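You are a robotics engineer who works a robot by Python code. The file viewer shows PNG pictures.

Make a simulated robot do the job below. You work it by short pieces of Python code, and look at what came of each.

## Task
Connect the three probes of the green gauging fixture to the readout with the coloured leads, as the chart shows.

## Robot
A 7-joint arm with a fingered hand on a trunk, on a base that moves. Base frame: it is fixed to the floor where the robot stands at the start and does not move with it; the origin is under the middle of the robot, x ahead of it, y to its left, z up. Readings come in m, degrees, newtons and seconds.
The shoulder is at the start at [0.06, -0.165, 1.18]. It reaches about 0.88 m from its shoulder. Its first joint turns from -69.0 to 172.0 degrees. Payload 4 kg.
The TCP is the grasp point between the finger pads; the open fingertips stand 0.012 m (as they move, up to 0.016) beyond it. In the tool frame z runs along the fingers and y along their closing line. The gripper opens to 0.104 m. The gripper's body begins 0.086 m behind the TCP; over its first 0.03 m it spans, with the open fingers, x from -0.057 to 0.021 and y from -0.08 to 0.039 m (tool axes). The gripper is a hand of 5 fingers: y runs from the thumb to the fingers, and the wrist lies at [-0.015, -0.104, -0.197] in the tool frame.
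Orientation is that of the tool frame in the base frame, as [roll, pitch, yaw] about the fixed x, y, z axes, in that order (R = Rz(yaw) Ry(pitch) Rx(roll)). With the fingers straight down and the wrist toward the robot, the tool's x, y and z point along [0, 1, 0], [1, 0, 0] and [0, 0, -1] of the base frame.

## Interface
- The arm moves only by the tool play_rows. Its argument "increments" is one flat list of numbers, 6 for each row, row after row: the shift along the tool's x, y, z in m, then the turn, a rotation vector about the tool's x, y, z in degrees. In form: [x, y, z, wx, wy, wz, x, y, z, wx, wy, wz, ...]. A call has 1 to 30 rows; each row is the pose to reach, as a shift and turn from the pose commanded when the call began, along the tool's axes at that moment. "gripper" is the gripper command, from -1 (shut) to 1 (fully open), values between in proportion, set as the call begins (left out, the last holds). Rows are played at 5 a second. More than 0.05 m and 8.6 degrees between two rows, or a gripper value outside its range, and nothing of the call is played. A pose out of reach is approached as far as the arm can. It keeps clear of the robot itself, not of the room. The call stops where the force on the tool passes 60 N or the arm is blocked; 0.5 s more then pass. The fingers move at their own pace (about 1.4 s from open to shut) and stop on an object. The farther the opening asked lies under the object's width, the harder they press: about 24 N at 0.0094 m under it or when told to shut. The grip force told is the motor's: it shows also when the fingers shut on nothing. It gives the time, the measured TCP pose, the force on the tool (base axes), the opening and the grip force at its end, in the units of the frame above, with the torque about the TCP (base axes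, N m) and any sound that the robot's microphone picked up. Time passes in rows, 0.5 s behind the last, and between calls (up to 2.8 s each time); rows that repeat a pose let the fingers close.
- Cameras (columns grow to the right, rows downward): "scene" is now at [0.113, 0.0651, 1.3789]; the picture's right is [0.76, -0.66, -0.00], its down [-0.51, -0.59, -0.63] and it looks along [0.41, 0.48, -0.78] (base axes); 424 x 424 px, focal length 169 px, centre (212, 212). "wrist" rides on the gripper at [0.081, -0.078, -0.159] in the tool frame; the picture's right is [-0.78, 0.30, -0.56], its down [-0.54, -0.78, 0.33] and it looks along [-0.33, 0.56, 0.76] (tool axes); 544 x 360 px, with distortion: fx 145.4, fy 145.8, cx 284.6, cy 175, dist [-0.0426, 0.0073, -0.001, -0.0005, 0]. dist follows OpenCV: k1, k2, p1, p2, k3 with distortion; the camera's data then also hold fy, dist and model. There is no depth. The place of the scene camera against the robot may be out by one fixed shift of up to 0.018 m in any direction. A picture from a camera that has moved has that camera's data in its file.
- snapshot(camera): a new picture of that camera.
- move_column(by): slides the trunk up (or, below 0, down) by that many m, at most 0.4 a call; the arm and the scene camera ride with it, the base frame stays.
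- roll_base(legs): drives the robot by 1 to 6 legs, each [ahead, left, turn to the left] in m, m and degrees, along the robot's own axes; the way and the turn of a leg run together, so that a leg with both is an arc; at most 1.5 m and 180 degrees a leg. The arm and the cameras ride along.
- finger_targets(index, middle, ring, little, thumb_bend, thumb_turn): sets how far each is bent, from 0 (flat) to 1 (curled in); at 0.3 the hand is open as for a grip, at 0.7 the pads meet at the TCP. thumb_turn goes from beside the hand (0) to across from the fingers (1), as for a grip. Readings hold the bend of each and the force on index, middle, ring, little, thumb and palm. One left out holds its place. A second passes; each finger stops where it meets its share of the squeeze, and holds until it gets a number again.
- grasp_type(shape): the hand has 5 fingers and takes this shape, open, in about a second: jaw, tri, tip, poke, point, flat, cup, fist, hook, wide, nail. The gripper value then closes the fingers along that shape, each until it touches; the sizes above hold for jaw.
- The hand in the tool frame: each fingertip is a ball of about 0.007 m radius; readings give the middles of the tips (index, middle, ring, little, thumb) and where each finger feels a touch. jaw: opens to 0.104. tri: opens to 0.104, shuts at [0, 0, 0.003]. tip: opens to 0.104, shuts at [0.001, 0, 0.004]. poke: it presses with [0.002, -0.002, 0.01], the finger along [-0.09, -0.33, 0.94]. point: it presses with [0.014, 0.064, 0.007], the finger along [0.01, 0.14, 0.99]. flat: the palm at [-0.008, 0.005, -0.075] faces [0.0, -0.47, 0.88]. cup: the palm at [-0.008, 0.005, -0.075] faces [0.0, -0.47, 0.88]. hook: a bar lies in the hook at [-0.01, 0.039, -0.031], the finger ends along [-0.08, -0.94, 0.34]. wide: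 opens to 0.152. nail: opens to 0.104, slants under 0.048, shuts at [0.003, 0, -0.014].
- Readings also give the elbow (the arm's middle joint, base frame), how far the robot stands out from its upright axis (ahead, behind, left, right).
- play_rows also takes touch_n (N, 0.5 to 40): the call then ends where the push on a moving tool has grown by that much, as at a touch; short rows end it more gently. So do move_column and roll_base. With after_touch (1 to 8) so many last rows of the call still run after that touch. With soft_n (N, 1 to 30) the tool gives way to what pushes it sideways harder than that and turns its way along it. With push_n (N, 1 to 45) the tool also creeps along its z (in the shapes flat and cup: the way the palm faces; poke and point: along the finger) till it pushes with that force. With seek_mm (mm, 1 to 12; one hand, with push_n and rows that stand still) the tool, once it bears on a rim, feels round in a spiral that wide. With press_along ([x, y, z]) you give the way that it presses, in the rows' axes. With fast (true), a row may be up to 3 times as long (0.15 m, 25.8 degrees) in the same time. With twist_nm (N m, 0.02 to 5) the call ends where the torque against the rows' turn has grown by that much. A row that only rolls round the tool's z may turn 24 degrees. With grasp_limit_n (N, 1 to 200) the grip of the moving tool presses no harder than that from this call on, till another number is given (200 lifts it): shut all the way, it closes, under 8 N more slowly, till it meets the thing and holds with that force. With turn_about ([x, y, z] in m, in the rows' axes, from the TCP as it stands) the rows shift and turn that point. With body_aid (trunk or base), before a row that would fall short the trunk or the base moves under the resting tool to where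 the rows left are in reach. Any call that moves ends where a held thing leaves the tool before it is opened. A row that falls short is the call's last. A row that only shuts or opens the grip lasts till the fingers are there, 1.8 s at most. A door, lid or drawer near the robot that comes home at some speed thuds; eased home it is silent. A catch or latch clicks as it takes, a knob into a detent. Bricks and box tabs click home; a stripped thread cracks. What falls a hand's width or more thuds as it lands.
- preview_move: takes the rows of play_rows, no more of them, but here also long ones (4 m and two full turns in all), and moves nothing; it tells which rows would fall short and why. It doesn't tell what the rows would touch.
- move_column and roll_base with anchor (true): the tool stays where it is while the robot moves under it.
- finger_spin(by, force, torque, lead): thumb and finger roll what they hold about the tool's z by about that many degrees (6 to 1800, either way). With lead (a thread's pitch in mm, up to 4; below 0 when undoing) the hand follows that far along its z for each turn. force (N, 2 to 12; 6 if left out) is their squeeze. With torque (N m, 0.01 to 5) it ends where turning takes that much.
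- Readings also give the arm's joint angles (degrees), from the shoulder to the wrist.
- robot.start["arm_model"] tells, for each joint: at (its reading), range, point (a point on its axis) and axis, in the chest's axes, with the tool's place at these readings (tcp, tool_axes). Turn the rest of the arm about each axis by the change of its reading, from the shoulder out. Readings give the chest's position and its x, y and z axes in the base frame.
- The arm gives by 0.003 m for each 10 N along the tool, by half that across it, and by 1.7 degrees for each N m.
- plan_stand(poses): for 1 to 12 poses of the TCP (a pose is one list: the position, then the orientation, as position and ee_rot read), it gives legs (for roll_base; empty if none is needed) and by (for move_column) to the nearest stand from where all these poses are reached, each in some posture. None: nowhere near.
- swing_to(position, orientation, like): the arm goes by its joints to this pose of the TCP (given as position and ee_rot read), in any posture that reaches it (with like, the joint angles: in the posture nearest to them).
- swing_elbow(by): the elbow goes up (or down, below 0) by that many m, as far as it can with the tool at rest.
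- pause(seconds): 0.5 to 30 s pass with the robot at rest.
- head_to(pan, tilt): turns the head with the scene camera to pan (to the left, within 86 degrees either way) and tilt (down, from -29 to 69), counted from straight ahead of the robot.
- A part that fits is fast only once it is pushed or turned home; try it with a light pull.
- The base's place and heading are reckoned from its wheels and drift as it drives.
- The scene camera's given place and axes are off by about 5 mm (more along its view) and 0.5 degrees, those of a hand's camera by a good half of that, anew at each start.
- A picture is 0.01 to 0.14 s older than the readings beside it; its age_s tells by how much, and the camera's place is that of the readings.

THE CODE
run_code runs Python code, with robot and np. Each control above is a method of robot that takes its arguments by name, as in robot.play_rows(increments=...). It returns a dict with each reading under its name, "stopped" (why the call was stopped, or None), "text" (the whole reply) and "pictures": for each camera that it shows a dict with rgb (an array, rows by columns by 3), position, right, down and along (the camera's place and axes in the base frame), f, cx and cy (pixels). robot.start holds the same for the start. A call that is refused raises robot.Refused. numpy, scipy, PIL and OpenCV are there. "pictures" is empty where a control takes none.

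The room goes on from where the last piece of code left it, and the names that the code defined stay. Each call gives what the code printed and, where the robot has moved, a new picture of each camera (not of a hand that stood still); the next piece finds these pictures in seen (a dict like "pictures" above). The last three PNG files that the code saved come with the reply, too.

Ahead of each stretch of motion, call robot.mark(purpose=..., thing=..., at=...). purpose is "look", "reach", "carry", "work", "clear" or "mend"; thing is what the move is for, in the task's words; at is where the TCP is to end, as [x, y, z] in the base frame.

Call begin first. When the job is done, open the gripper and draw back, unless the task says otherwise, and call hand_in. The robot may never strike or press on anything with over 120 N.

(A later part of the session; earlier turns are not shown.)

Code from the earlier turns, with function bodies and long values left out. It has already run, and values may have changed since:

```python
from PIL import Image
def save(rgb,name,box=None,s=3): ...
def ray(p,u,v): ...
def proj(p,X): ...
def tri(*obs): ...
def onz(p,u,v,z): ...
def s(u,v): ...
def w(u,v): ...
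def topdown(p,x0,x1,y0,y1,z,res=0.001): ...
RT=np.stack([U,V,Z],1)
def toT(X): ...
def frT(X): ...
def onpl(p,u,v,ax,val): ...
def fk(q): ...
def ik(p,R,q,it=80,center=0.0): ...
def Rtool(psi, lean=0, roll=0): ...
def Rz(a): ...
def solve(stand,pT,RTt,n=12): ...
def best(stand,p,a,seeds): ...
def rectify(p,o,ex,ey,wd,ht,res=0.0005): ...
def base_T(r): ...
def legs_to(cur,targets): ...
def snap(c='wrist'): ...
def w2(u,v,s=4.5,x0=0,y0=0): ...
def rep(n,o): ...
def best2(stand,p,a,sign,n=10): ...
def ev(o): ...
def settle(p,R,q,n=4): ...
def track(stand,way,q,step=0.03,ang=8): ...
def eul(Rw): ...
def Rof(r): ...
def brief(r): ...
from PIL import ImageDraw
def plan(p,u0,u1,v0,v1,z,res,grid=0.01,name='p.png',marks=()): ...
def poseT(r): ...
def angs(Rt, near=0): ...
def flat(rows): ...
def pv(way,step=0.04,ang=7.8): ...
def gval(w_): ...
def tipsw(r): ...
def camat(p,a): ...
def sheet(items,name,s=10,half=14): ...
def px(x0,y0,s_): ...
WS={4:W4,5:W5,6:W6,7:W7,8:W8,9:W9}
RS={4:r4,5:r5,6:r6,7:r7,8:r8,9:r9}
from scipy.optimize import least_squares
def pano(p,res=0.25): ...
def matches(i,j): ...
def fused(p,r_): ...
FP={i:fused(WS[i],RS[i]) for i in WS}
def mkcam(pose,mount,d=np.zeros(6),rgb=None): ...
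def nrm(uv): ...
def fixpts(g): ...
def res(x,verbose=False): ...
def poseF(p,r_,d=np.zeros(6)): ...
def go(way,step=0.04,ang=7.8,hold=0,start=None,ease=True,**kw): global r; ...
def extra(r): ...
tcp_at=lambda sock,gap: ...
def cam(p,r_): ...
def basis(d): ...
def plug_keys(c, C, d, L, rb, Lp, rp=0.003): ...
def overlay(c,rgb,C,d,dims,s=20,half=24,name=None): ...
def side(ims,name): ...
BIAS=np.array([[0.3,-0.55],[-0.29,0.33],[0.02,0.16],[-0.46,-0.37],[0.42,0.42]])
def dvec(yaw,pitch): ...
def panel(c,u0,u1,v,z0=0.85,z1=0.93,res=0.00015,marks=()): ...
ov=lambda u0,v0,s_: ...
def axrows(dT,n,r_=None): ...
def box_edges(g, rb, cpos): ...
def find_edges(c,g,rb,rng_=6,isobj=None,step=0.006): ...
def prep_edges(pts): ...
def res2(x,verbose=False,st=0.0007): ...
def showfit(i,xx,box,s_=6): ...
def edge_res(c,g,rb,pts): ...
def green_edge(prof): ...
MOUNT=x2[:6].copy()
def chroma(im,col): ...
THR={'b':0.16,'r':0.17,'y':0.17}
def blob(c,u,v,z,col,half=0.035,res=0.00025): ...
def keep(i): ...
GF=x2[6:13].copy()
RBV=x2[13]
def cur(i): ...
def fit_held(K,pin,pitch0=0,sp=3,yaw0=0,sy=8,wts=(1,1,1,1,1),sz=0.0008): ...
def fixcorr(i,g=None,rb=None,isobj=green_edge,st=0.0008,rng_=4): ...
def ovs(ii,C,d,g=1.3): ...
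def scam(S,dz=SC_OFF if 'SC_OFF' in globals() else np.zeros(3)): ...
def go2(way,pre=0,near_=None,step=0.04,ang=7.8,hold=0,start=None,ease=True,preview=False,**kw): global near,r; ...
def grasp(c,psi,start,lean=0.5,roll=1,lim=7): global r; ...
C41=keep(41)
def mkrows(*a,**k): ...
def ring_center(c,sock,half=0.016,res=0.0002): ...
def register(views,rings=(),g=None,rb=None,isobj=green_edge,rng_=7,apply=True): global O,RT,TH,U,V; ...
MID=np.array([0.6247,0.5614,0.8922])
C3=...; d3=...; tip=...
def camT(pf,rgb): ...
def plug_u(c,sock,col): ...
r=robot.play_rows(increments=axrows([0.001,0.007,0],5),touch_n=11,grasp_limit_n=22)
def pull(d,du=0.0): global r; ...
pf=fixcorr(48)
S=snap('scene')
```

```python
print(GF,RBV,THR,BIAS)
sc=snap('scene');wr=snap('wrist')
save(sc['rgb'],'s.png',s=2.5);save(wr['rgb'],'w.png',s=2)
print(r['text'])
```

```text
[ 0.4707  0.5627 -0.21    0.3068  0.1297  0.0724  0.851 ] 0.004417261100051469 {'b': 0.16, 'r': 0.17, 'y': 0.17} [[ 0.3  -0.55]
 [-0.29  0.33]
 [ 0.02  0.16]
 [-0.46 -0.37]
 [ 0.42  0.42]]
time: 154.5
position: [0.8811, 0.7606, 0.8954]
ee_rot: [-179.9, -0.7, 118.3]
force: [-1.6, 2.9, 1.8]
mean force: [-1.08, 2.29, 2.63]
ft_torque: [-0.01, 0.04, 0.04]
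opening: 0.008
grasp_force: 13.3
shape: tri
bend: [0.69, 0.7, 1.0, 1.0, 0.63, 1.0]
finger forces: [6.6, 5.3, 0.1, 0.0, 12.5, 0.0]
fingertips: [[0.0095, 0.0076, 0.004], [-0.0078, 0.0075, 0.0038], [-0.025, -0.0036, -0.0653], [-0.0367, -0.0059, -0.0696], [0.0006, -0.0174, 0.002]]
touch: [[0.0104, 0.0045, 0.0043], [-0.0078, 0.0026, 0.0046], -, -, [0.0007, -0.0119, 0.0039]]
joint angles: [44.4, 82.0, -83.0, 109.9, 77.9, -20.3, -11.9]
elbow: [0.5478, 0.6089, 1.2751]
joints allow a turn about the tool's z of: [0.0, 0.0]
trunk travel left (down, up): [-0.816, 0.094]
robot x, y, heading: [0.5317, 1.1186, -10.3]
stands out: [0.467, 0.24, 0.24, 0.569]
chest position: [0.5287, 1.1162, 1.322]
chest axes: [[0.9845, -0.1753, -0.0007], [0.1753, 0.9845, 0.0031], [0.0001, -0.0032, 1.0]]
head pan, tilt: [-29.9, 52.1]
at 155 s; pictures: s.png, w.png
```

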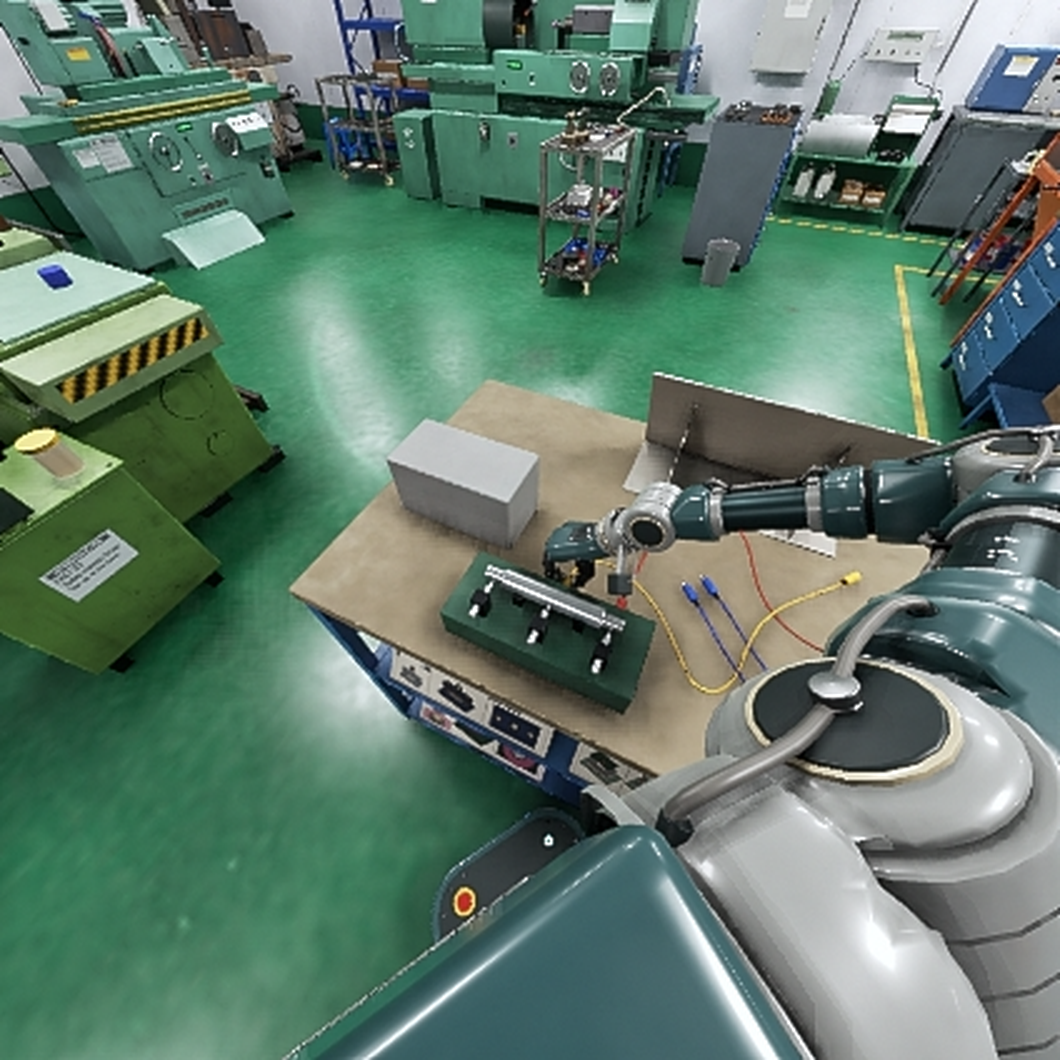

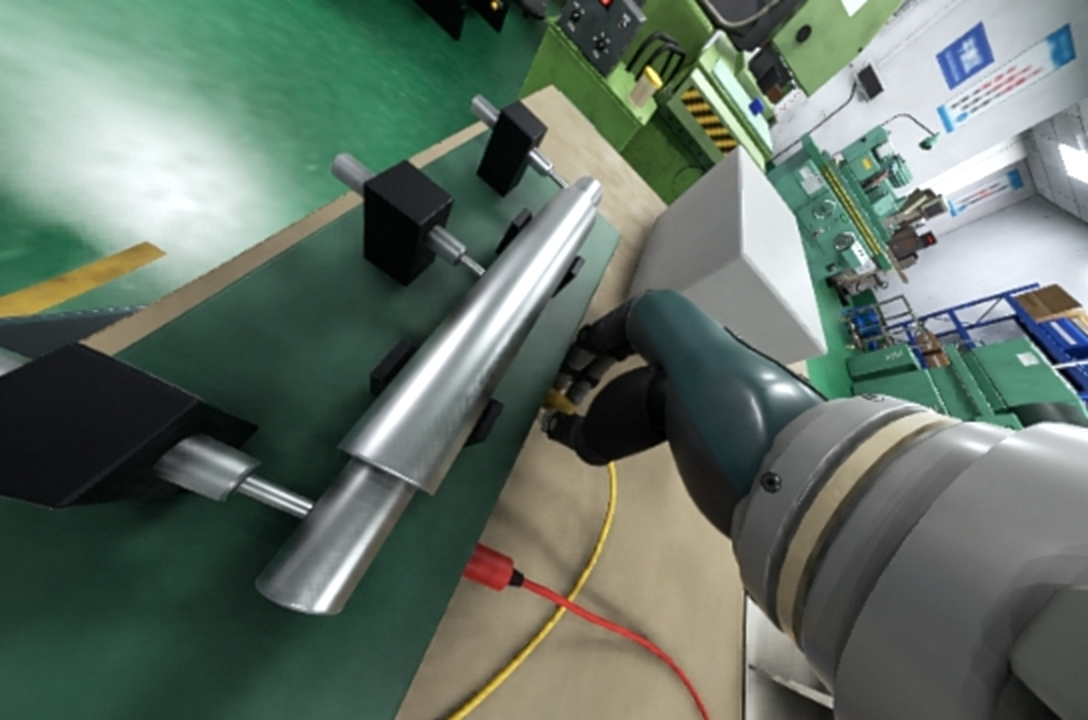

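```python
u,v=pf[0][:2];ps=363.8
B1=np.array([0.4267,0.4472]);psB=223
xh=np.array([np.cos(np.radians(psB+90)),np.sin(np.radians(psB+90))]);g=B1-0.003*xh
way=[((u,v-0.008,0.906),(ps,3,0)),((u-0.008,v-0.022,0.945),(ps-8,3,0)),((0.53,0.47,0.965),(290,1,0)),((g[0]+0.004,g[1],0.925),(232,0.5,1)),((g[0],g[1],0.895),(psB,0.5,1))]
Y=go2(way,pre=2,near_=364,step=0.03,start=pf,preview=True)
```

```text
22 every row is in reach
fingertips at the last pose, as now bent (base frame): [[0.738, 0.578, 0.89], [0.723, 0.585, 0.89], [0.71, 0.601, 0.959], [0.7, 0.608, 0.964], [0.74, 0.604, 0.892]]
at 155 s; pictures: scene, wrist
```

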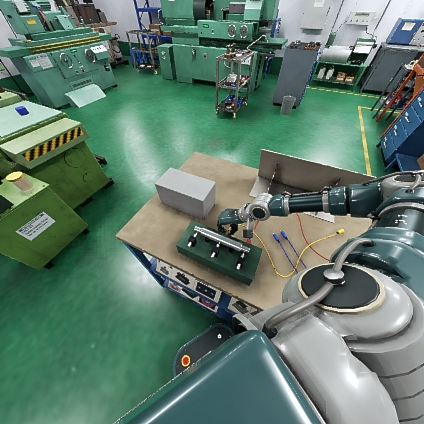

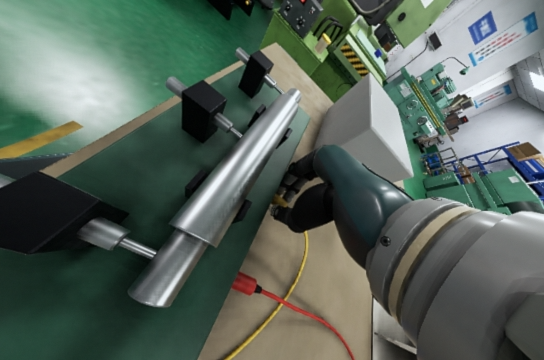

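```python
robot.mark(purpose='clear',thing='yellow plug in MIDDLE socket',at=frT(way[1][0]).tolist())
go2(way[:2],pre=2,near_=364,step=0.02,start=pf,gripper=gval(0.031))
robot.mark(purpose='reach',thing='blue lead plug',at=frT(way[-1][0]).tolist())
go2(way[2:],near_=356,step=0.035)
C=keep(49)
plan(C,0.37,0.48,0.39,0.50,0.8587,0.00012,name='p.png',marks=toT(tipsw(r)))
print(cur(49)[0],blob(C,B1[0],B1[1],0.8587,'b'))
```

```text
t 158.2 stop None | T [0.6215 0.5175 0.9453] F(T) [ 0.4  0.4 -0.3] open 0.0296 grip 0.1 q [47.1, 88.0, -79.8, 113.0, 82.4, -24.0, -6.8] elbowT [0.24 0.55 1.3 ] ff [0.0, 0.0, 0.0, 0.1, 0.0, 0.1] chest z 1.3219
  rows 6 ang [356.    2.9  -0.1] err mm [-0.4 -2.6  0.3]
t 163.0 stop None | T [0.4239 0.4488 0.8934] F(T) [-0.3  0.3  1.1] open 0.0296 grip 0.1 q [44.5, 87.7, -88.2, 114.4, 42.5, -81.0, 147.8] elbowT [0.24 0.55 1.3 ] ff [0.1, 0.0, 0.0, 0.0, 0.0, 0.0] chest z 1.3218
  rows 19 ang [222.8   0.5   0.9] err mm [-0.8 -0.6 -1.6]
[0.4246 0.448  0.8937] (array([0.4285, 0.4466]), np.float64(137.06465908058837), array([0.0158, 0.0308]))
at 163 s; pictures: scene, wrist, p.png
```

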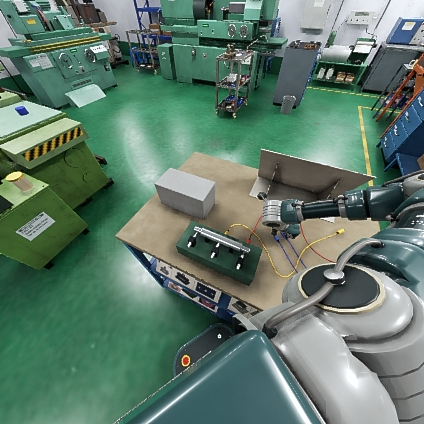

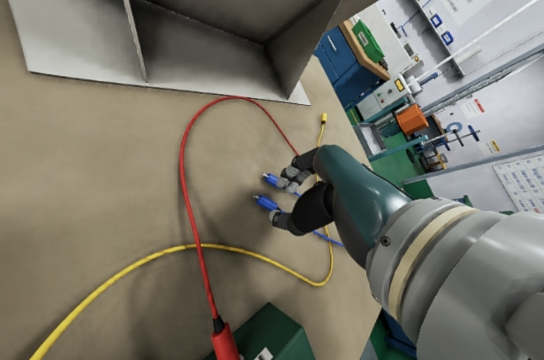

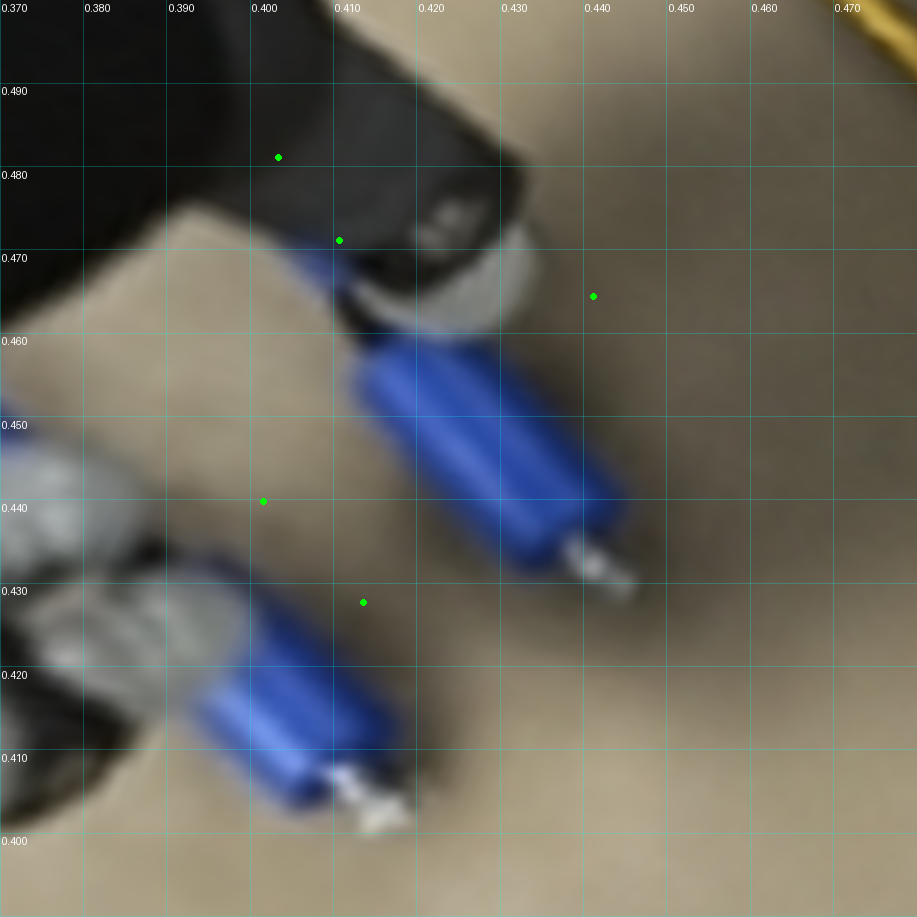

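```python
def grasp(c,psi,start,lean=0.5,roll=1,lim=7,**kw):
    global r
    p0=start[0];way=[((c[0],c[1],0.857),(psi,lean,roll))]
    if p0[2]>0.88: way=[((c[0],c[1],min(0.88,p0[2]-0.012)),(psi,lean,roll))]+way
    go2(way,near_=psi,step=0.005,ang=3,touch_n=3,ease=False,start=start,**kw);print(r.get('touch'))
    if toT(r['position'])[2]<0.8652:
        r=robot.play_rows(increments=[0]*6*2,gripper=-1,grasp_limit_n=lim,push_n=3);brief(r);extra(r);print(r['fingertips'],r.get('touch'));return True
    print('touched high; not closed');return False
psB=224.5;xh=np.array([np.cos(np.radians(psB+90)),np.sin(np.radians(psB+90))]);g=np.array([0.4277,0.4465])-0.003*xh
robot.mark(purpose='reach',thing='blue lead plug',at=frT([g[0],g[1],0.862]).tolist())
grasp(g,psB,cur(49),gripper=gval(0.026))
C=keep(50);save(WS[50]['rgb'],'w.png',box=(220,150,340,240),s=9)
```

```text
t 165.2 stop stopped in row 8: the force on the tool changed by as much as was asked; the commanded pose now lies on the row's line, as far along as the tool got | T [0.4261 0.4484 0.8656] F(T) [-0.6  0.2  0.8] open 0.0253 grip 0.0 q [42.1, 84.6, -89.3, 111.1, 39.8, -78.3, 148.9] elbowT [0.25 0.55 1.28] ff [0.0, 0.5, 0.0, 0.1, 0.0, 0.0] chest z 1.3218
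  rows 8 ang [224.4   0.4   0.9] err mm [ 0.5 -0.3  8.6]
  >> stopped in row 8: the force on the tool changed by as much as was asked; the commanded pose now lies on the row's line, as far along as the tool got
[None, [-0.008, 0.0372, 0.0009], None, None, None]
touched high; not closed
at 165 s; pictures: scene, wrist, w.png
```

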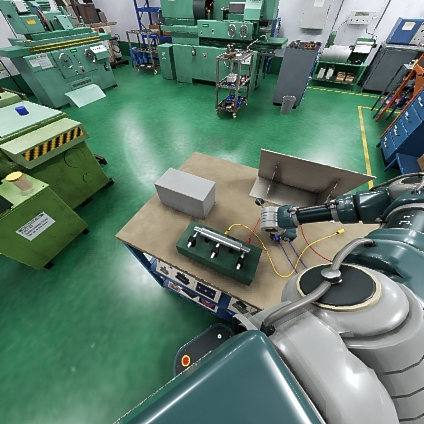

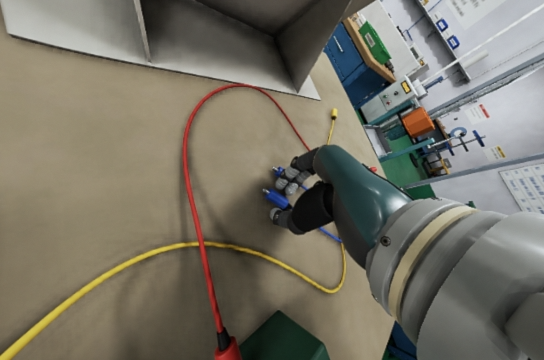

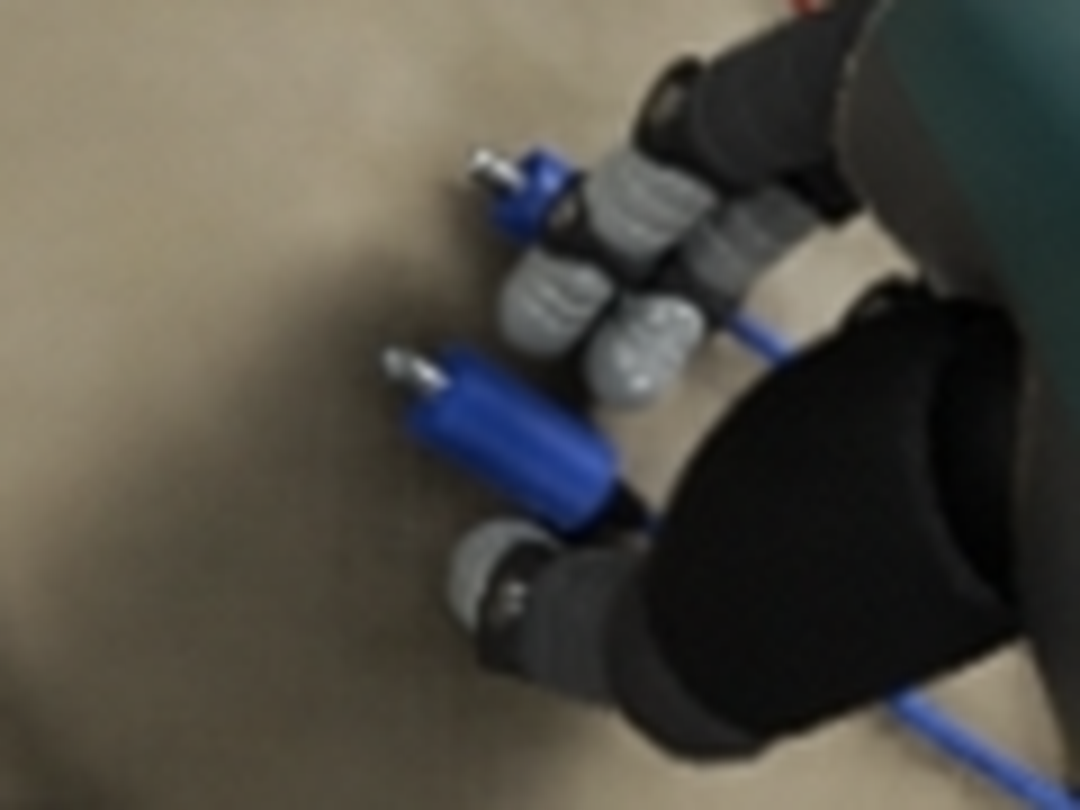

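```python
print(r['fingertips'],cur(50)[0])
yh=np.array([np.cos(np.radians(psB)),np.sin(np.radians(psB))])
g2=g-0.001*yh
go2([((g2[0],g2[1],0.857),(psB,0.5,1))],pre=1,near_=psB,step=0.002,ang=3,touch_n=3,ease=False,start=cur(50),gripper=gval(0.018));print(r.get('touch'),r['fingertips'])
if toT(r['position'])[2]<0.8645:
    r=robot.play_rows(increments=[0]*6*2,gripper=-1,grasp_limit_n=7,push_n=3);brief(r);extra(r);print(r['fingertips'],r.get('touch'))
C=keep(51);save(WS[51]['rgb'],'w.png',box=(220,150,340,240),s=9)
```

```text
[[0.0082, 0.0199, 0.0041], [-0.009, 0.0201, 0.0036], [-0.0251, -0.0076, -0.0554], [-0.0371, -0.0079, -0.0617], [-0.0005, -0.0215, 0.0038]] [0.4271 0.4489 0.8658]
t 166.8 stop stopped in row 2: the held thing left the tool; the commanded pose is now the measured one | T [0.4259 0.4484 0.8657] F(T) [-0.   0.2 -0.9] open 0.0176 grip 0.1 q [42.0, 84.7, -89.2, 111.1, 39.8, -78.2, 148.8] elbowT [0.25 0.55 1.28] ff [0.0, 0.1, 0.0, 0.0, 0.0, 0.0] chest z 1.3218
  rows 6 ang [224.4   0.4   1. ] err mm [-0.4 -1.   8.7]
  >> stopped in row 2: the held thing left the tool; the commanded pose is now the measured one
None [[0.0077, 0.0162, 0.0041], [-0.0091, 0.0168, 0.004], [-0.0251, -0.0076, -0.0554], [-0.0371, -0.0079, -0.0617], [0.0007, -0.0164, 0.0028]]
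at 167 s; pictures: scene, wrist, w.png
```

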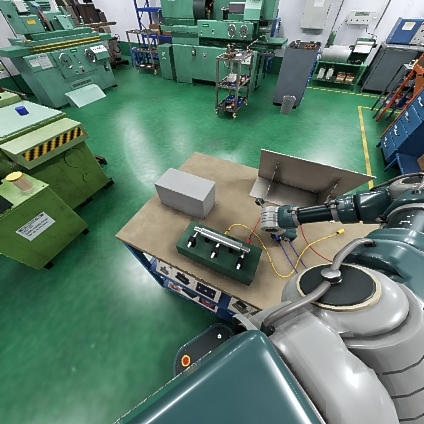

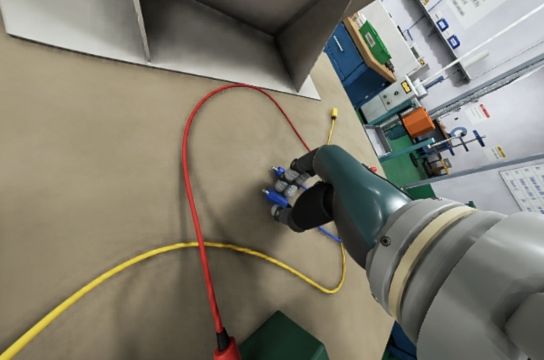

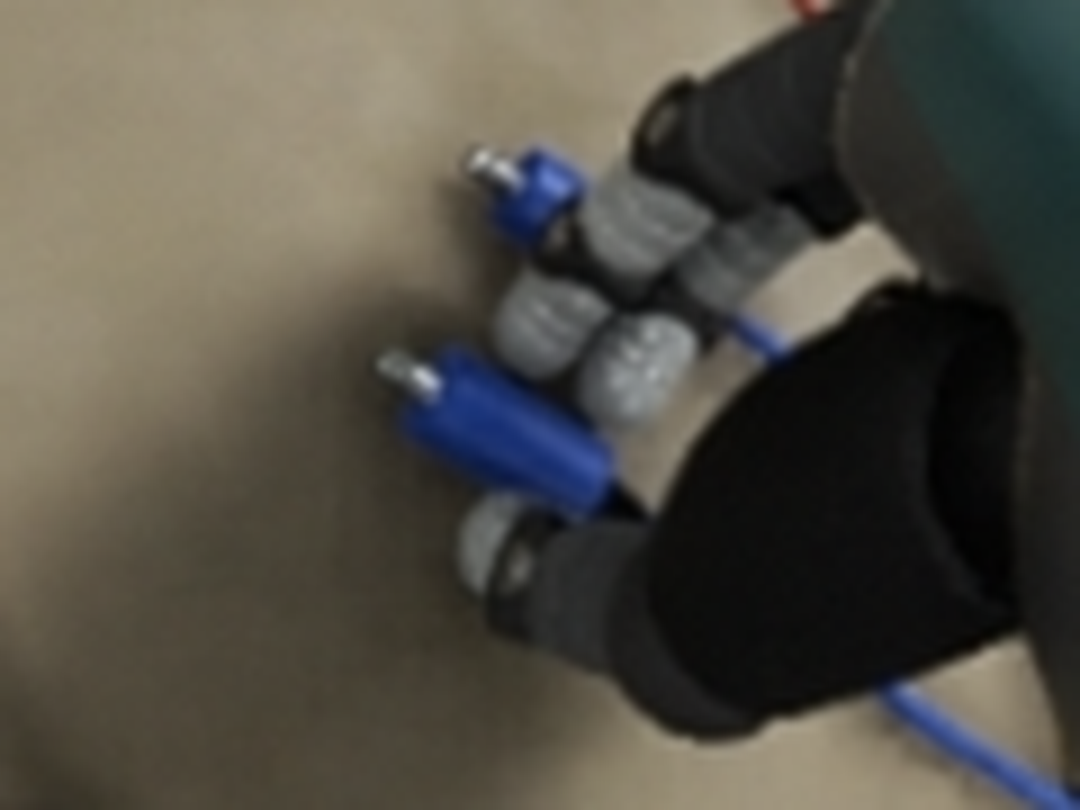

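```python
go2([((g[0],g[1],0.857),(psB,0.5,1))],near_=psB,step=0.002,ang=3,touch_n=3,ease=False,start=cur(51));print(r.get('touch'),r['fingertips'])
if toT(r['position'])[2]<0.8645:
    r=robot.play_rows(increments=[0]*6*2,gripper=-1,grasp_limit_n=7,push_n=3);brief(r);extra(r);print(r['fingertips'],r.get('touch'))
C=keep(52);save(WS[52]['rgb'],'w.png',box=(220,150,340,240),s=9)
```

```text
t 168.1 stop stopped in row 4: the force on the tool changed by as much as was asked; the commanded pose now lies on the row's line, as far along as the tool got | T [0.4249 0.4482 0.863 ] F(T) [ 0.6 -1.5 -0.3] open 0.0176 grip 0.0 q [41.7, 84.3, -89.3, 110.6, 39.6, -77.8, 149.0] elbowT [0.25 0.55 1.28] ff [0.0, 0.1, 0.0, 0.1, 0.0, 0.1] chest z 1.3218
  rows 5 ang [224.4   0.4   1. ] err mm [-0.7 -0.4  6. ]
  >> stopped in row 4: the force on the tool changed by as much as was asked; the commanded pose now lies on the row's line, as far along as the tool got
None [[0.0077, 0.0162, 0.0041], [-0.0091, 0.0168, 0.004], [-0.0251, -0.0076, -0.0554], [-0.0371, -0.0079, -0.0617], [0.0007, -0.0164, 0.0028]]
t 170.0 stop None | T [0.4243 0.4495 0.8616] F(T) [1.5 0.2 2.6] open 0.0123 grip 7.6 q [41.6, 84.3, -89.3, 110.6, 39.5, -77.8, 149.2] elbowT [0.25 0.55 1.28] ff [3.8, 3.0, 0.0, 0.0, 6.4, 0.0] chest z 1.3218
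  >> mean force: [1.16, -0.31, 3.18]
[[0.0078, 0.012, 0.0037], [-0.0094, 0.0121, 0.0041], [-0.025, -0.007, -0.0637], [-0.0363, -0.0076, -0.0688], [-0.0002, -0.0137, 0.0036]] [[0.0084, 0.007, 0.0048], [-0.0092, 0.0066, 0.0033], None, None, [-0.0003, -0.0074, 0.0036]]
at 170 s; pictures: scene, wrist, w.png
```

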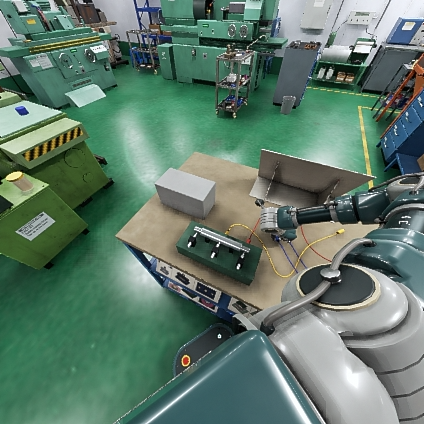

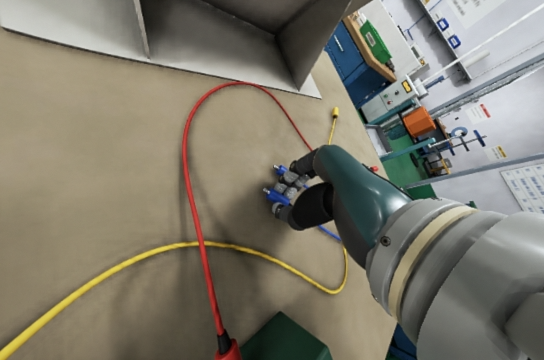

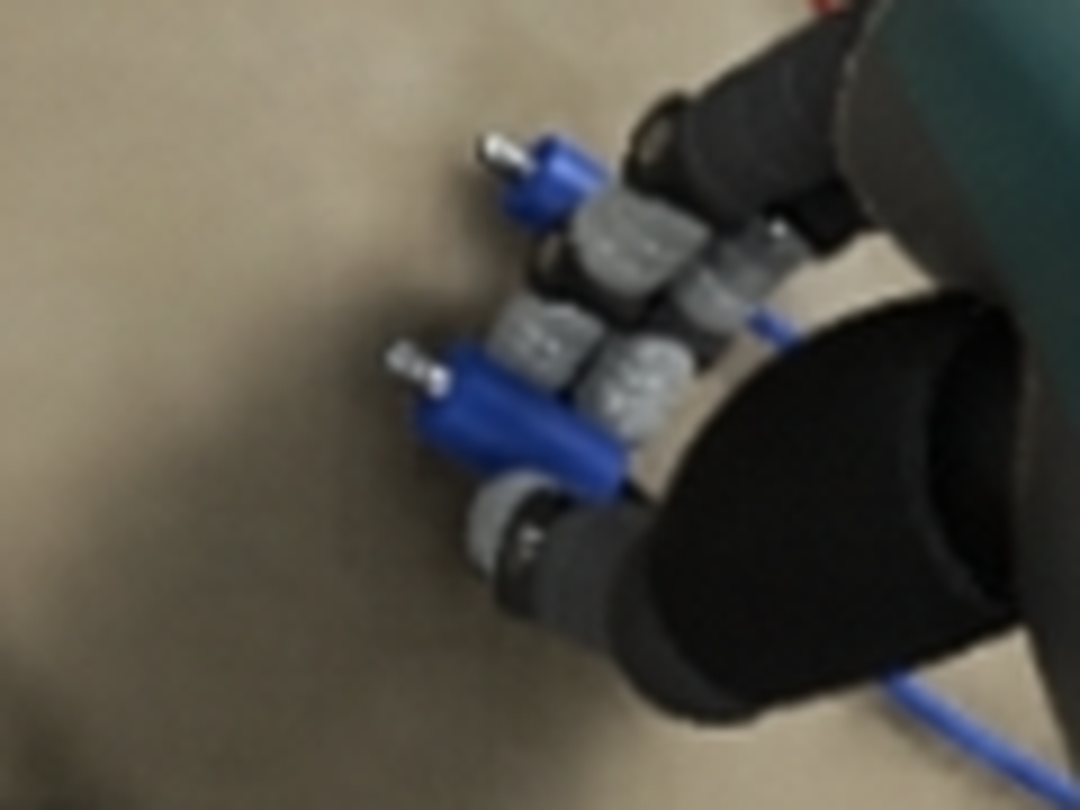

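```python
for i in sorted(WS):
    try: print(i,np.round(RS[i]['robot x, y, heading'],3),cur(i)[0].round(3),angs(cur(i)[1],300).round(0))
    except Exception as e: print(i,e)
```

```text
4 [ 0.27   1.016 -9.9  ] [0.095 0.509 1.04 ] [426.  10.  -0.]
5 [ 0.27   1.016 -9.9  ] [0.081 0.512 0.914] [424.   8.   0.]
6 [ 0.27   1.016 -9.9  ] [0.087 0.511 0.862] [424.   4.  -0.]
7 [ 0.27   1.016 -9.9  ] [0.087 0.509 0.863] [424.   4.  -0.]
8 [ 0.27   1.016 -9.9  ] [0.451 0.452 0.94 ] [385.  16.  -0.]
9 [ 0.27   1.016 -9.9  ] [0.536 0.495 0.895] [360.  25.   0.]
10 [ 0.27   1.016 -9.9  ] [0.53  0.528 0.896] [360.   3.  -0.]
11 [ 0.27   1.016 -9.9  ] [0.525 0.529 0.884] [344.   6.  -0.]
12 [ 0.27   1.016 -9.9  ] [0.525 0.529 0.844] [344.   5.  -0.]
13 [ 0.27   1.016 -9.9  ] [0.531 0.507 0.876] [360.  12.  -0.]
14 [ 0.27   1.016 -9.9  ] [0.531 0.523 0.874] [360.  -0.   0.]
15 [ 0.27   1.016 -9.9  ] [0.532 0.534 0.877] [356.  -1.  -0.]
16 [ 0.27   1.016 -9.9  ] [0.531 0.532 0.878] [349.  -1.   0.]
17 [ 0.27   1.016 -9.9  ] [0.531 0.534 0.878] [349.  -1.   0.]
18 [ 0.27   1.016 -9.9  ] [0.548 0.506 0.847] [360.  -0.  -0.]
19 [ 0.27   1.016 -9.9  ] [0.547 0.507 0.878] [360.  -0.  -0.]
20 [ 0.27   1.016 -9.9  ] [0.544 0.521 0.863] [339.  -0.  -2.]
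21 [ 0.27   1.016 -9.9  ] [0.544 0.521 0.864] [339.   0.  -2.]
22 [ 0.27   1.016 -9.9  ] [0.531 0.511 0.885] [360.  20.   0.]
23 [ 0.27   1.016 -9.9  ] [0.534 0.53  0.894] [362.  -1.  -0.]
24 [ 0.27   1.016 -9.9  ] [0.534 0.538 0.894] [362.  -1.  -0.]
25 [ 0.27   1.016 -9.9  ] [0.536 0.54  0.896] [360.  -4.  -1.]
27 [ 0.27   1.016 -9.9  ] [0.56  0.49  0.904] [361.  40. -12.]
28 [ 0.27   1.016 -9.9  ] [0.519 0.537 0.875] [348.   2.   1.]
29 [ 0.27   1.016 -9.9  ] [0.52  0.537 0.863] [348.   1.   1.]
30 [ 0.27   1.016 -9.9  ] [0.527 0.513 0.893] [363.  12.  -0.]
31 [ 0.27   1.016 -9.9  ] [0.528 0.528 0.896] [371.   1.   0.]
32 [ 0.27   1.016 -9.9  ] [0.528 0.537 0.897] [370.   2.  -0.]
33 [ 0.27   1.016 -9.9  ] [0.528 0.541 0.896] [370.   1.  -0.]
34 [  0.27    1.016 -10.   ] [0.528 0.545 0.897] [369.   1.  -0.]
35 [  0.269   1.015 -10.3  ] [0.529 0.542 0.896] [371.   2.  -0.]
36 [  0.269   1.015 -10.3  ] [0.324 0.359 0.898] [286.   0.   1.]
37 [  0.269   1.015 -10.3  ] [0.326 0.358 0.863] [287.   0.   1.]
38 [  0.385   1.057 -10.   ] [0.459 0.38  0.934] [276.   0.   1.]
39 [  0.532   1.118 -10.3  ] [0.604 0.396 0.88 ] [318.   0.   1.]
40 [  0.532   1.118 -10.3  ] [0.622 0.392 0.862] [336.  -0.   1.]
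41 [  0.532   1.118 -10.3  ] [0.621 0.387 0.9  ] [165.  -0.   1.]
42 [  0.532   1.118 -10.3  ] [0.63  0.392 0.879] [149.   1.   1.]
43 [  0.532   1.118 -10.3  ] [0.628 0.394 0.862] [150.   1.   1.]
44 [  0.532   1.118 -10.3  ] [0.625 0.516 0.896] [363.   1.  -0.]
45 [  0.532   1.118 -10.3  ] [0.63  0.536 0.897] [364.   1.  -0.]
46 [  0.532   1.118 -10.3  ] [0.63  0.542 0.897] [364.   0.  -0.]
47 [  0.532   1.118 -10.3  ] [0.631 0.546 0.897] [364.  -0.  -0.]
48 [  0.532   1.119 -10.3  ] [0.63  0.542 0.896] [364.   1.   0.]
49 [  0.532   1.118 -10.3  ] [0.425 0.448 0.894] [223.   0.   1.]
50 [  0.532   1.118 -10.3  ] [0.427 0.449 0.866] [224.   0.   1.]
51 [  0.532   1.118 -10.3  ] [0.427 0.449 0.866] [224.   0.   1.]
52 [  0.532   1.118 -10.3  ] [0.426 0.45  0.861] [224.   0.   1.]
at 170 s; pictures: none, as the robot has not moved
```

```python
def wire(c,g,col='lime',s=2.0,box=None,gain=1.0):
    u0,v0,yaw,L,D,H,z0=g;R=Rz(yaw);im=Image.fromarray(np.clip(c['rgb']*gain,0,255).astype(np.uint8));box=box or (0,0,im.width,im.height)
    im=im.crop(box).resize((int((box[2]-box[0])*s),int((box[3]-box[1])*s)),Image.LANCZOS);d=ImageDraw.Draw(im);sz=np.array([L,D,H])
    for ax in range(3):
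        a,b=[k for k in range(3) if k!=ax]
        for sa in(0,1):
            for sb in(0,1):
                p=np.zeros(3);p[a]=sa*sz[a];p[b]=sb*sz[b];P=np.array([frT(np.array([u0,v0,z0])+R@(p+np.eye(3)[ax]*sz[ax]*t)) for t in np.linspace(0,1,25)])
                ok=(P-c['position'])@c['along']>0.3*np.linalg.norm(P-c['position'],axis=1)
                for uv in proj(c,P)[ok]:
                    x_,y_=(uv[0]+0.5-box[0])*s,(uv[1]+0.5-box[1])*s;d.ellipse([x_-1,y_-1,x_+1,y_+1],fill=col)
    return im
GR=np.array([0.757,0.372,0,0.253,0.126,0.14,0.85])
cw=lambda i:mkcam(FP[i],MOUNT,rgb=WS[i]['rgb'])
for i,n in((39,'a.png'),(40,'b.png'),(44,'c.png')): wire(cw(i),GR).save(n)
```

```text
at 170 s; pictures: a.png, b.png, c.png
```

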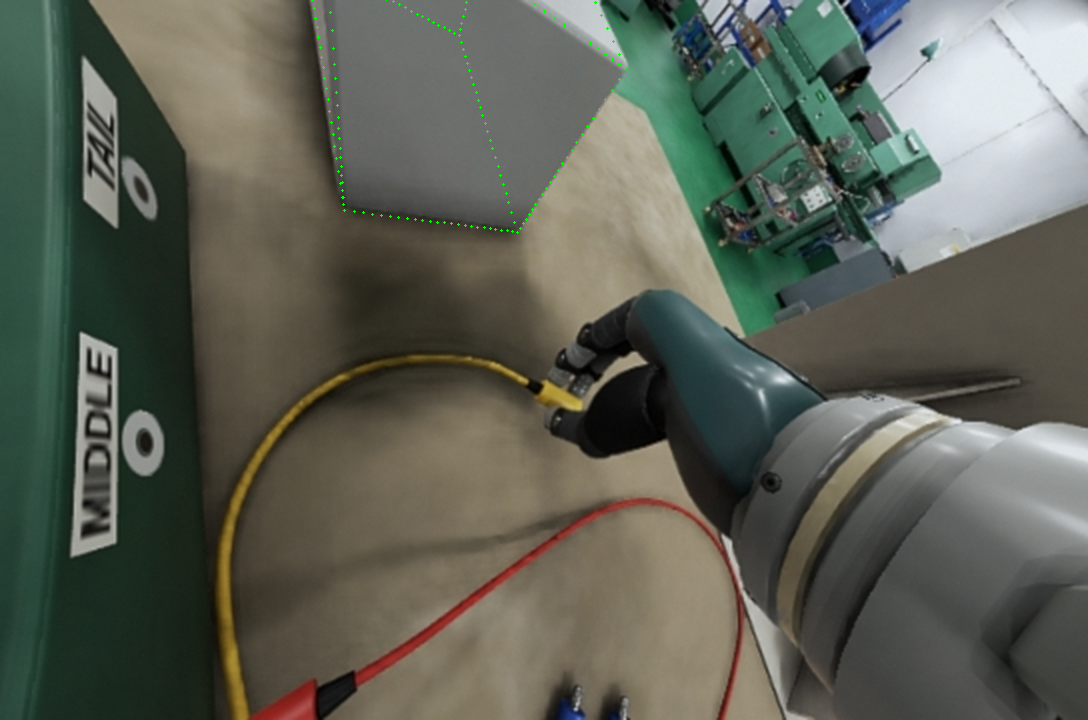

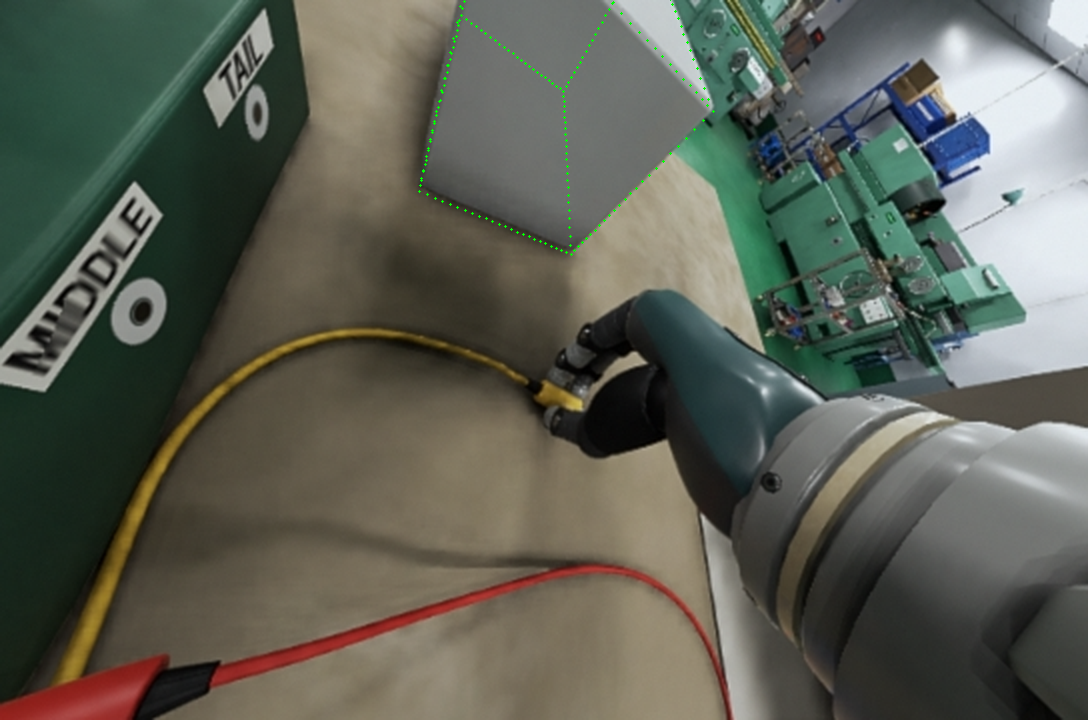

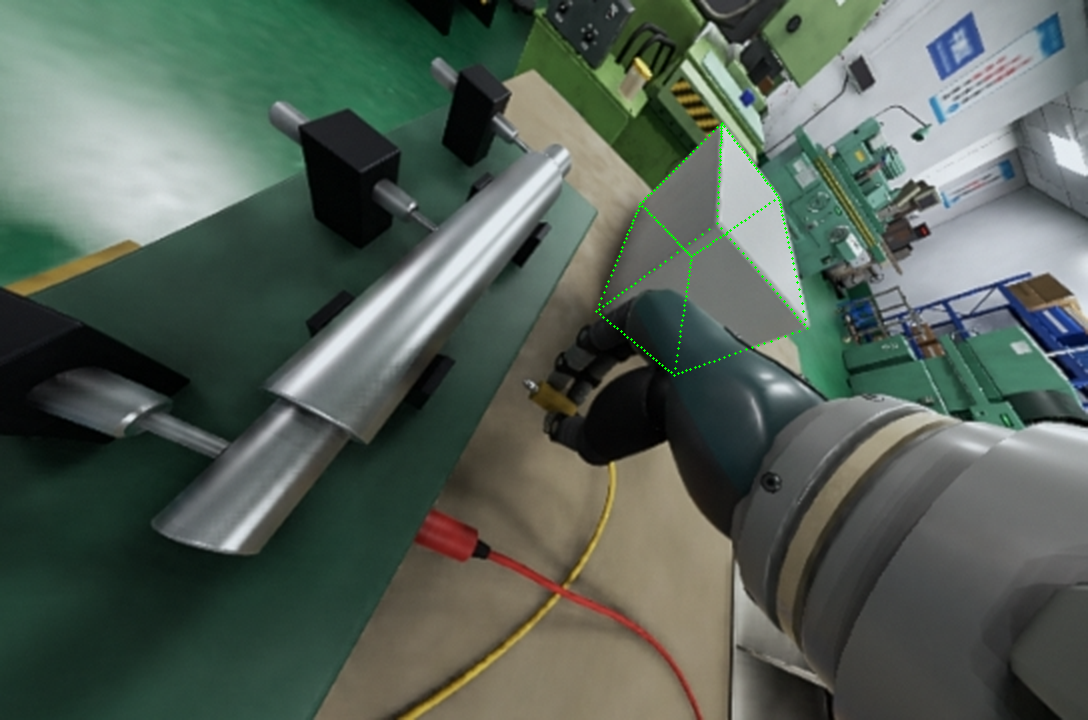

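```python
def aim(d,roll,target=(0,1,0)):
    so=least_squares(lambda x:Rtool(x[0],x[1],roll)@d-np.array(target,float),[360,0]);return (so.x[0],so.x[1],roll)
tip=np.array([0.028,-0.001,0.0037]);A=aim(dvec(0,0),-15);Ra=Rtool(*A);S=np.array([0.7189,0.5611,0.8922])
p0=cur(52)[0]
way=[((p0[0]+0.002,p0[1]-0.002,0.89),(psB+2,0.5,1)),((0.49,0.44,0.93),(258,0.5,0)),((0.63,0.46,0.93),(330,0.5,-10)),((0.695,0.502,0.908),(356,0.5,-15)),(tcp_at(S,0.014),A)]
print(A,tcp_at(S,0.014))
Y=go2(way,near_=psB,step=0.025,start=cur(52),preview=True)
```

```text
(np.float64(360.0), np.float64(0.0), -15) [0.7189 0.5191 0.896 ]
21 every row is in reach
fingertips at the last pose, as now bent (base frame): [[0.978, 0.789, 0.895], [0.985, 0.774, 0.895], [0.959, 0.744, 0.955], [0.962, 0.733, 0.96], [0.959, 0.772, 0.889]]
at 170 s; pictures: scene, wrist
```

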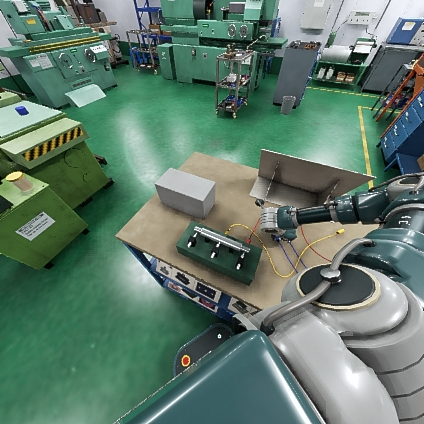

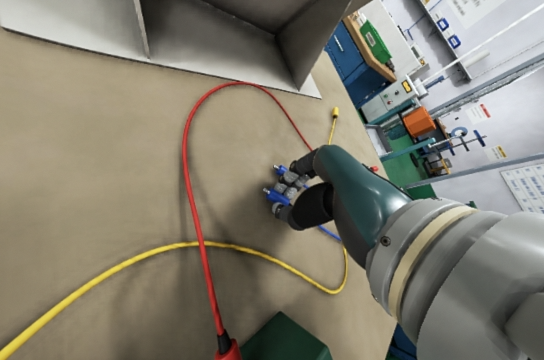

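```python
A=aim(dvec(0,-0.5),-18);A=(360,0.5,-18);Ra=Rtool(*A)
way[3]=((0.693,0.503,0.908),(356,0.5,-18));way[4]=(tcp_at(S,0.012)-[0.001,0,0],A)
robot.mark(purpose='carry',thing='blue plug to TAIL socket',at=frT(way[-1][0]).tolist())
go2(way,near_=psB,step=0.025,start=cur(52),grasp_limit_n=11)
print(r['fingertips'],r.get('touch'))
C=keep(53);pf=fixcorr(53);print(pf[0],angs(pf[1],360))
save(WS[53]['rgb'],'w.png',s=2)
```

```text
t 174.6 stop None | T [0.7161 0.5215 0.8957] F(T) [ 0.1 -0.5 -0.2] open 0.011 grip 11.5 q [45.8, 73.8, -86.4, 100.5, -6.1, 1.2, 73.7] elbowT [0.3  0.53 1.24] ff [5.2, 4.3, 0.0, 0.1, 9.7, 0.1] chest z 1.3208
  rows 21 ang [360.    0.5 -18.1] err mm [-1.7  0.4 -0.1]
[[0.0078, 0.012, 0.0037], [-0.0092, 0.0111, 0.0034], [-0.0251, -0.0048, -0.0649], [-0.0366, -0.0051, -0.0711], [0.0007, -0.0127, 0.0027]] [[0.0093, 0.0065, 0.0042], [-0.007, 0.0057, 0.0045], None, None, [0.0012, -0.0086, 0.004]]
corr 53 [-0.1  0.1 -0.2] [ 0.01 -0.02 -0.08] sd [0.7 0.2 0.4] n {'001': 13, '111': 3} med 0.3
[0.7167 0.5214 0.8955] [359.8165   0.5554 -18.1332]
at 175 s; pictures: scene, wrist, w.png
```

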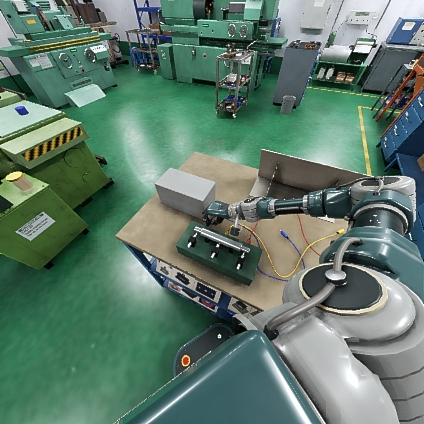

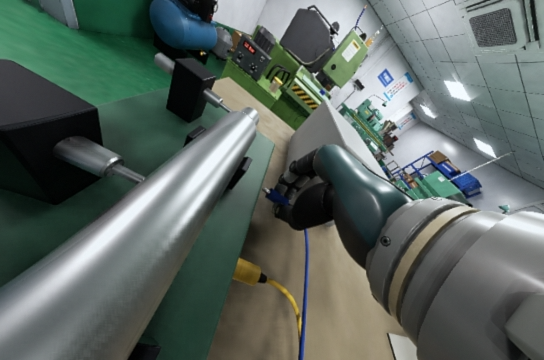

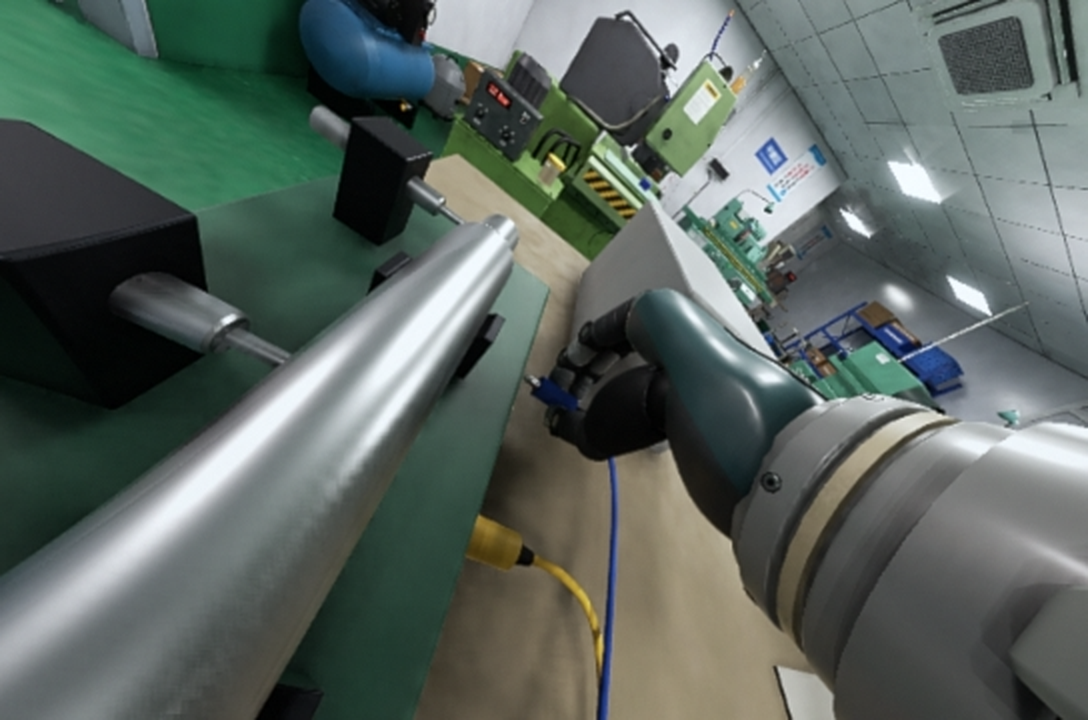

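```python
ovs((52,53),np.array([0.0027,-0.0005,0.0037]),dvec(2,0.5),g=2.0)
```

```text
at 175 s; pictures: sh.png
```

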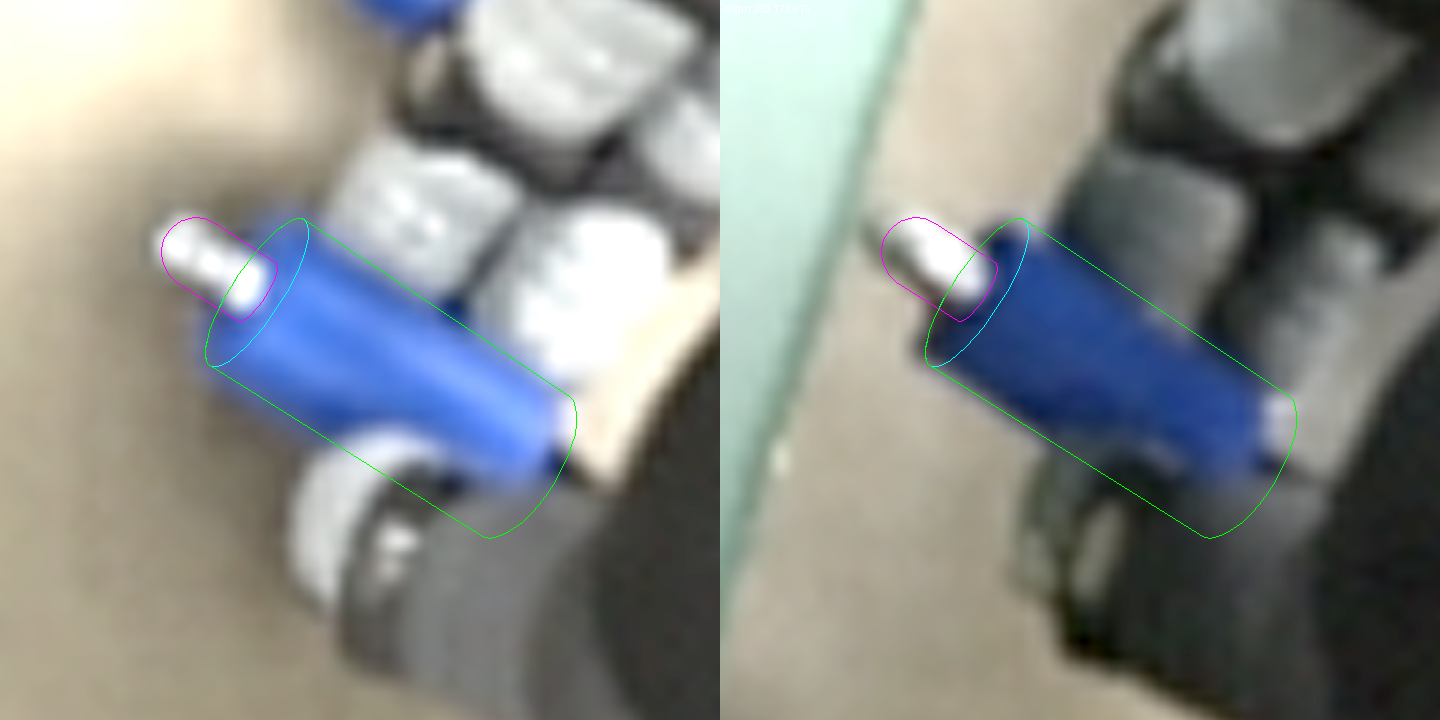

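```python
o=ov(252,172,15)
C2,d2,t2=fit_held([o(155,225),o(290,208),o(196,365),o(558,392),o(470,520)],(0,-0.0005,0.0030),pitch0=0.5,sp=1,yaw0=0,sy=3,wts=(1,1,1,0.7,0))
C3,d3,tip=fit_held([o(148,220),o(293,213),o(198,355),o(552,388),o(470,520)],(0,-0.0009,0.0037),pitch0=0.5,sp=2,yaw0=3,sy=3,wts=(1,1,1,0.7,0))
ovs((53,),C3,d3,g=2.0)
print(aim(d3,-18))
print('lying axis z from 52',cur(52)[0]+cur(52)[1]@C2)
```

```text
C [0.0046 0.0006 0.0028] yaw,pitch [0.7 0.1] sd [1.3 1. ] tip [0.0298 0.0009 0.0029] res [-1.2  1.5 -0.2  0.8  0.8 -2.5  0.7  0.8  0.  -0.   0.7 -0.2 -0.4  0.2]
C [0.0047 0.0008 0.0035] yaw,pitch [ 1.5 -0.6] sd [1.4 1.8] tip [0.0299 0.0014 0.0032] res [-0.2  1.5 -0.7 -0.3  0.1 -1.7  0.8  1.4 -0.  -0.   1.  -0.2 -0.6 -0.5]
(np.float64(361.57090051546794), np.float64(-1.0875956901034007), -18)
lying axis z from 52 [0.4284 0.4466 0.8586]
at 175 s; pictures: sh.png
```

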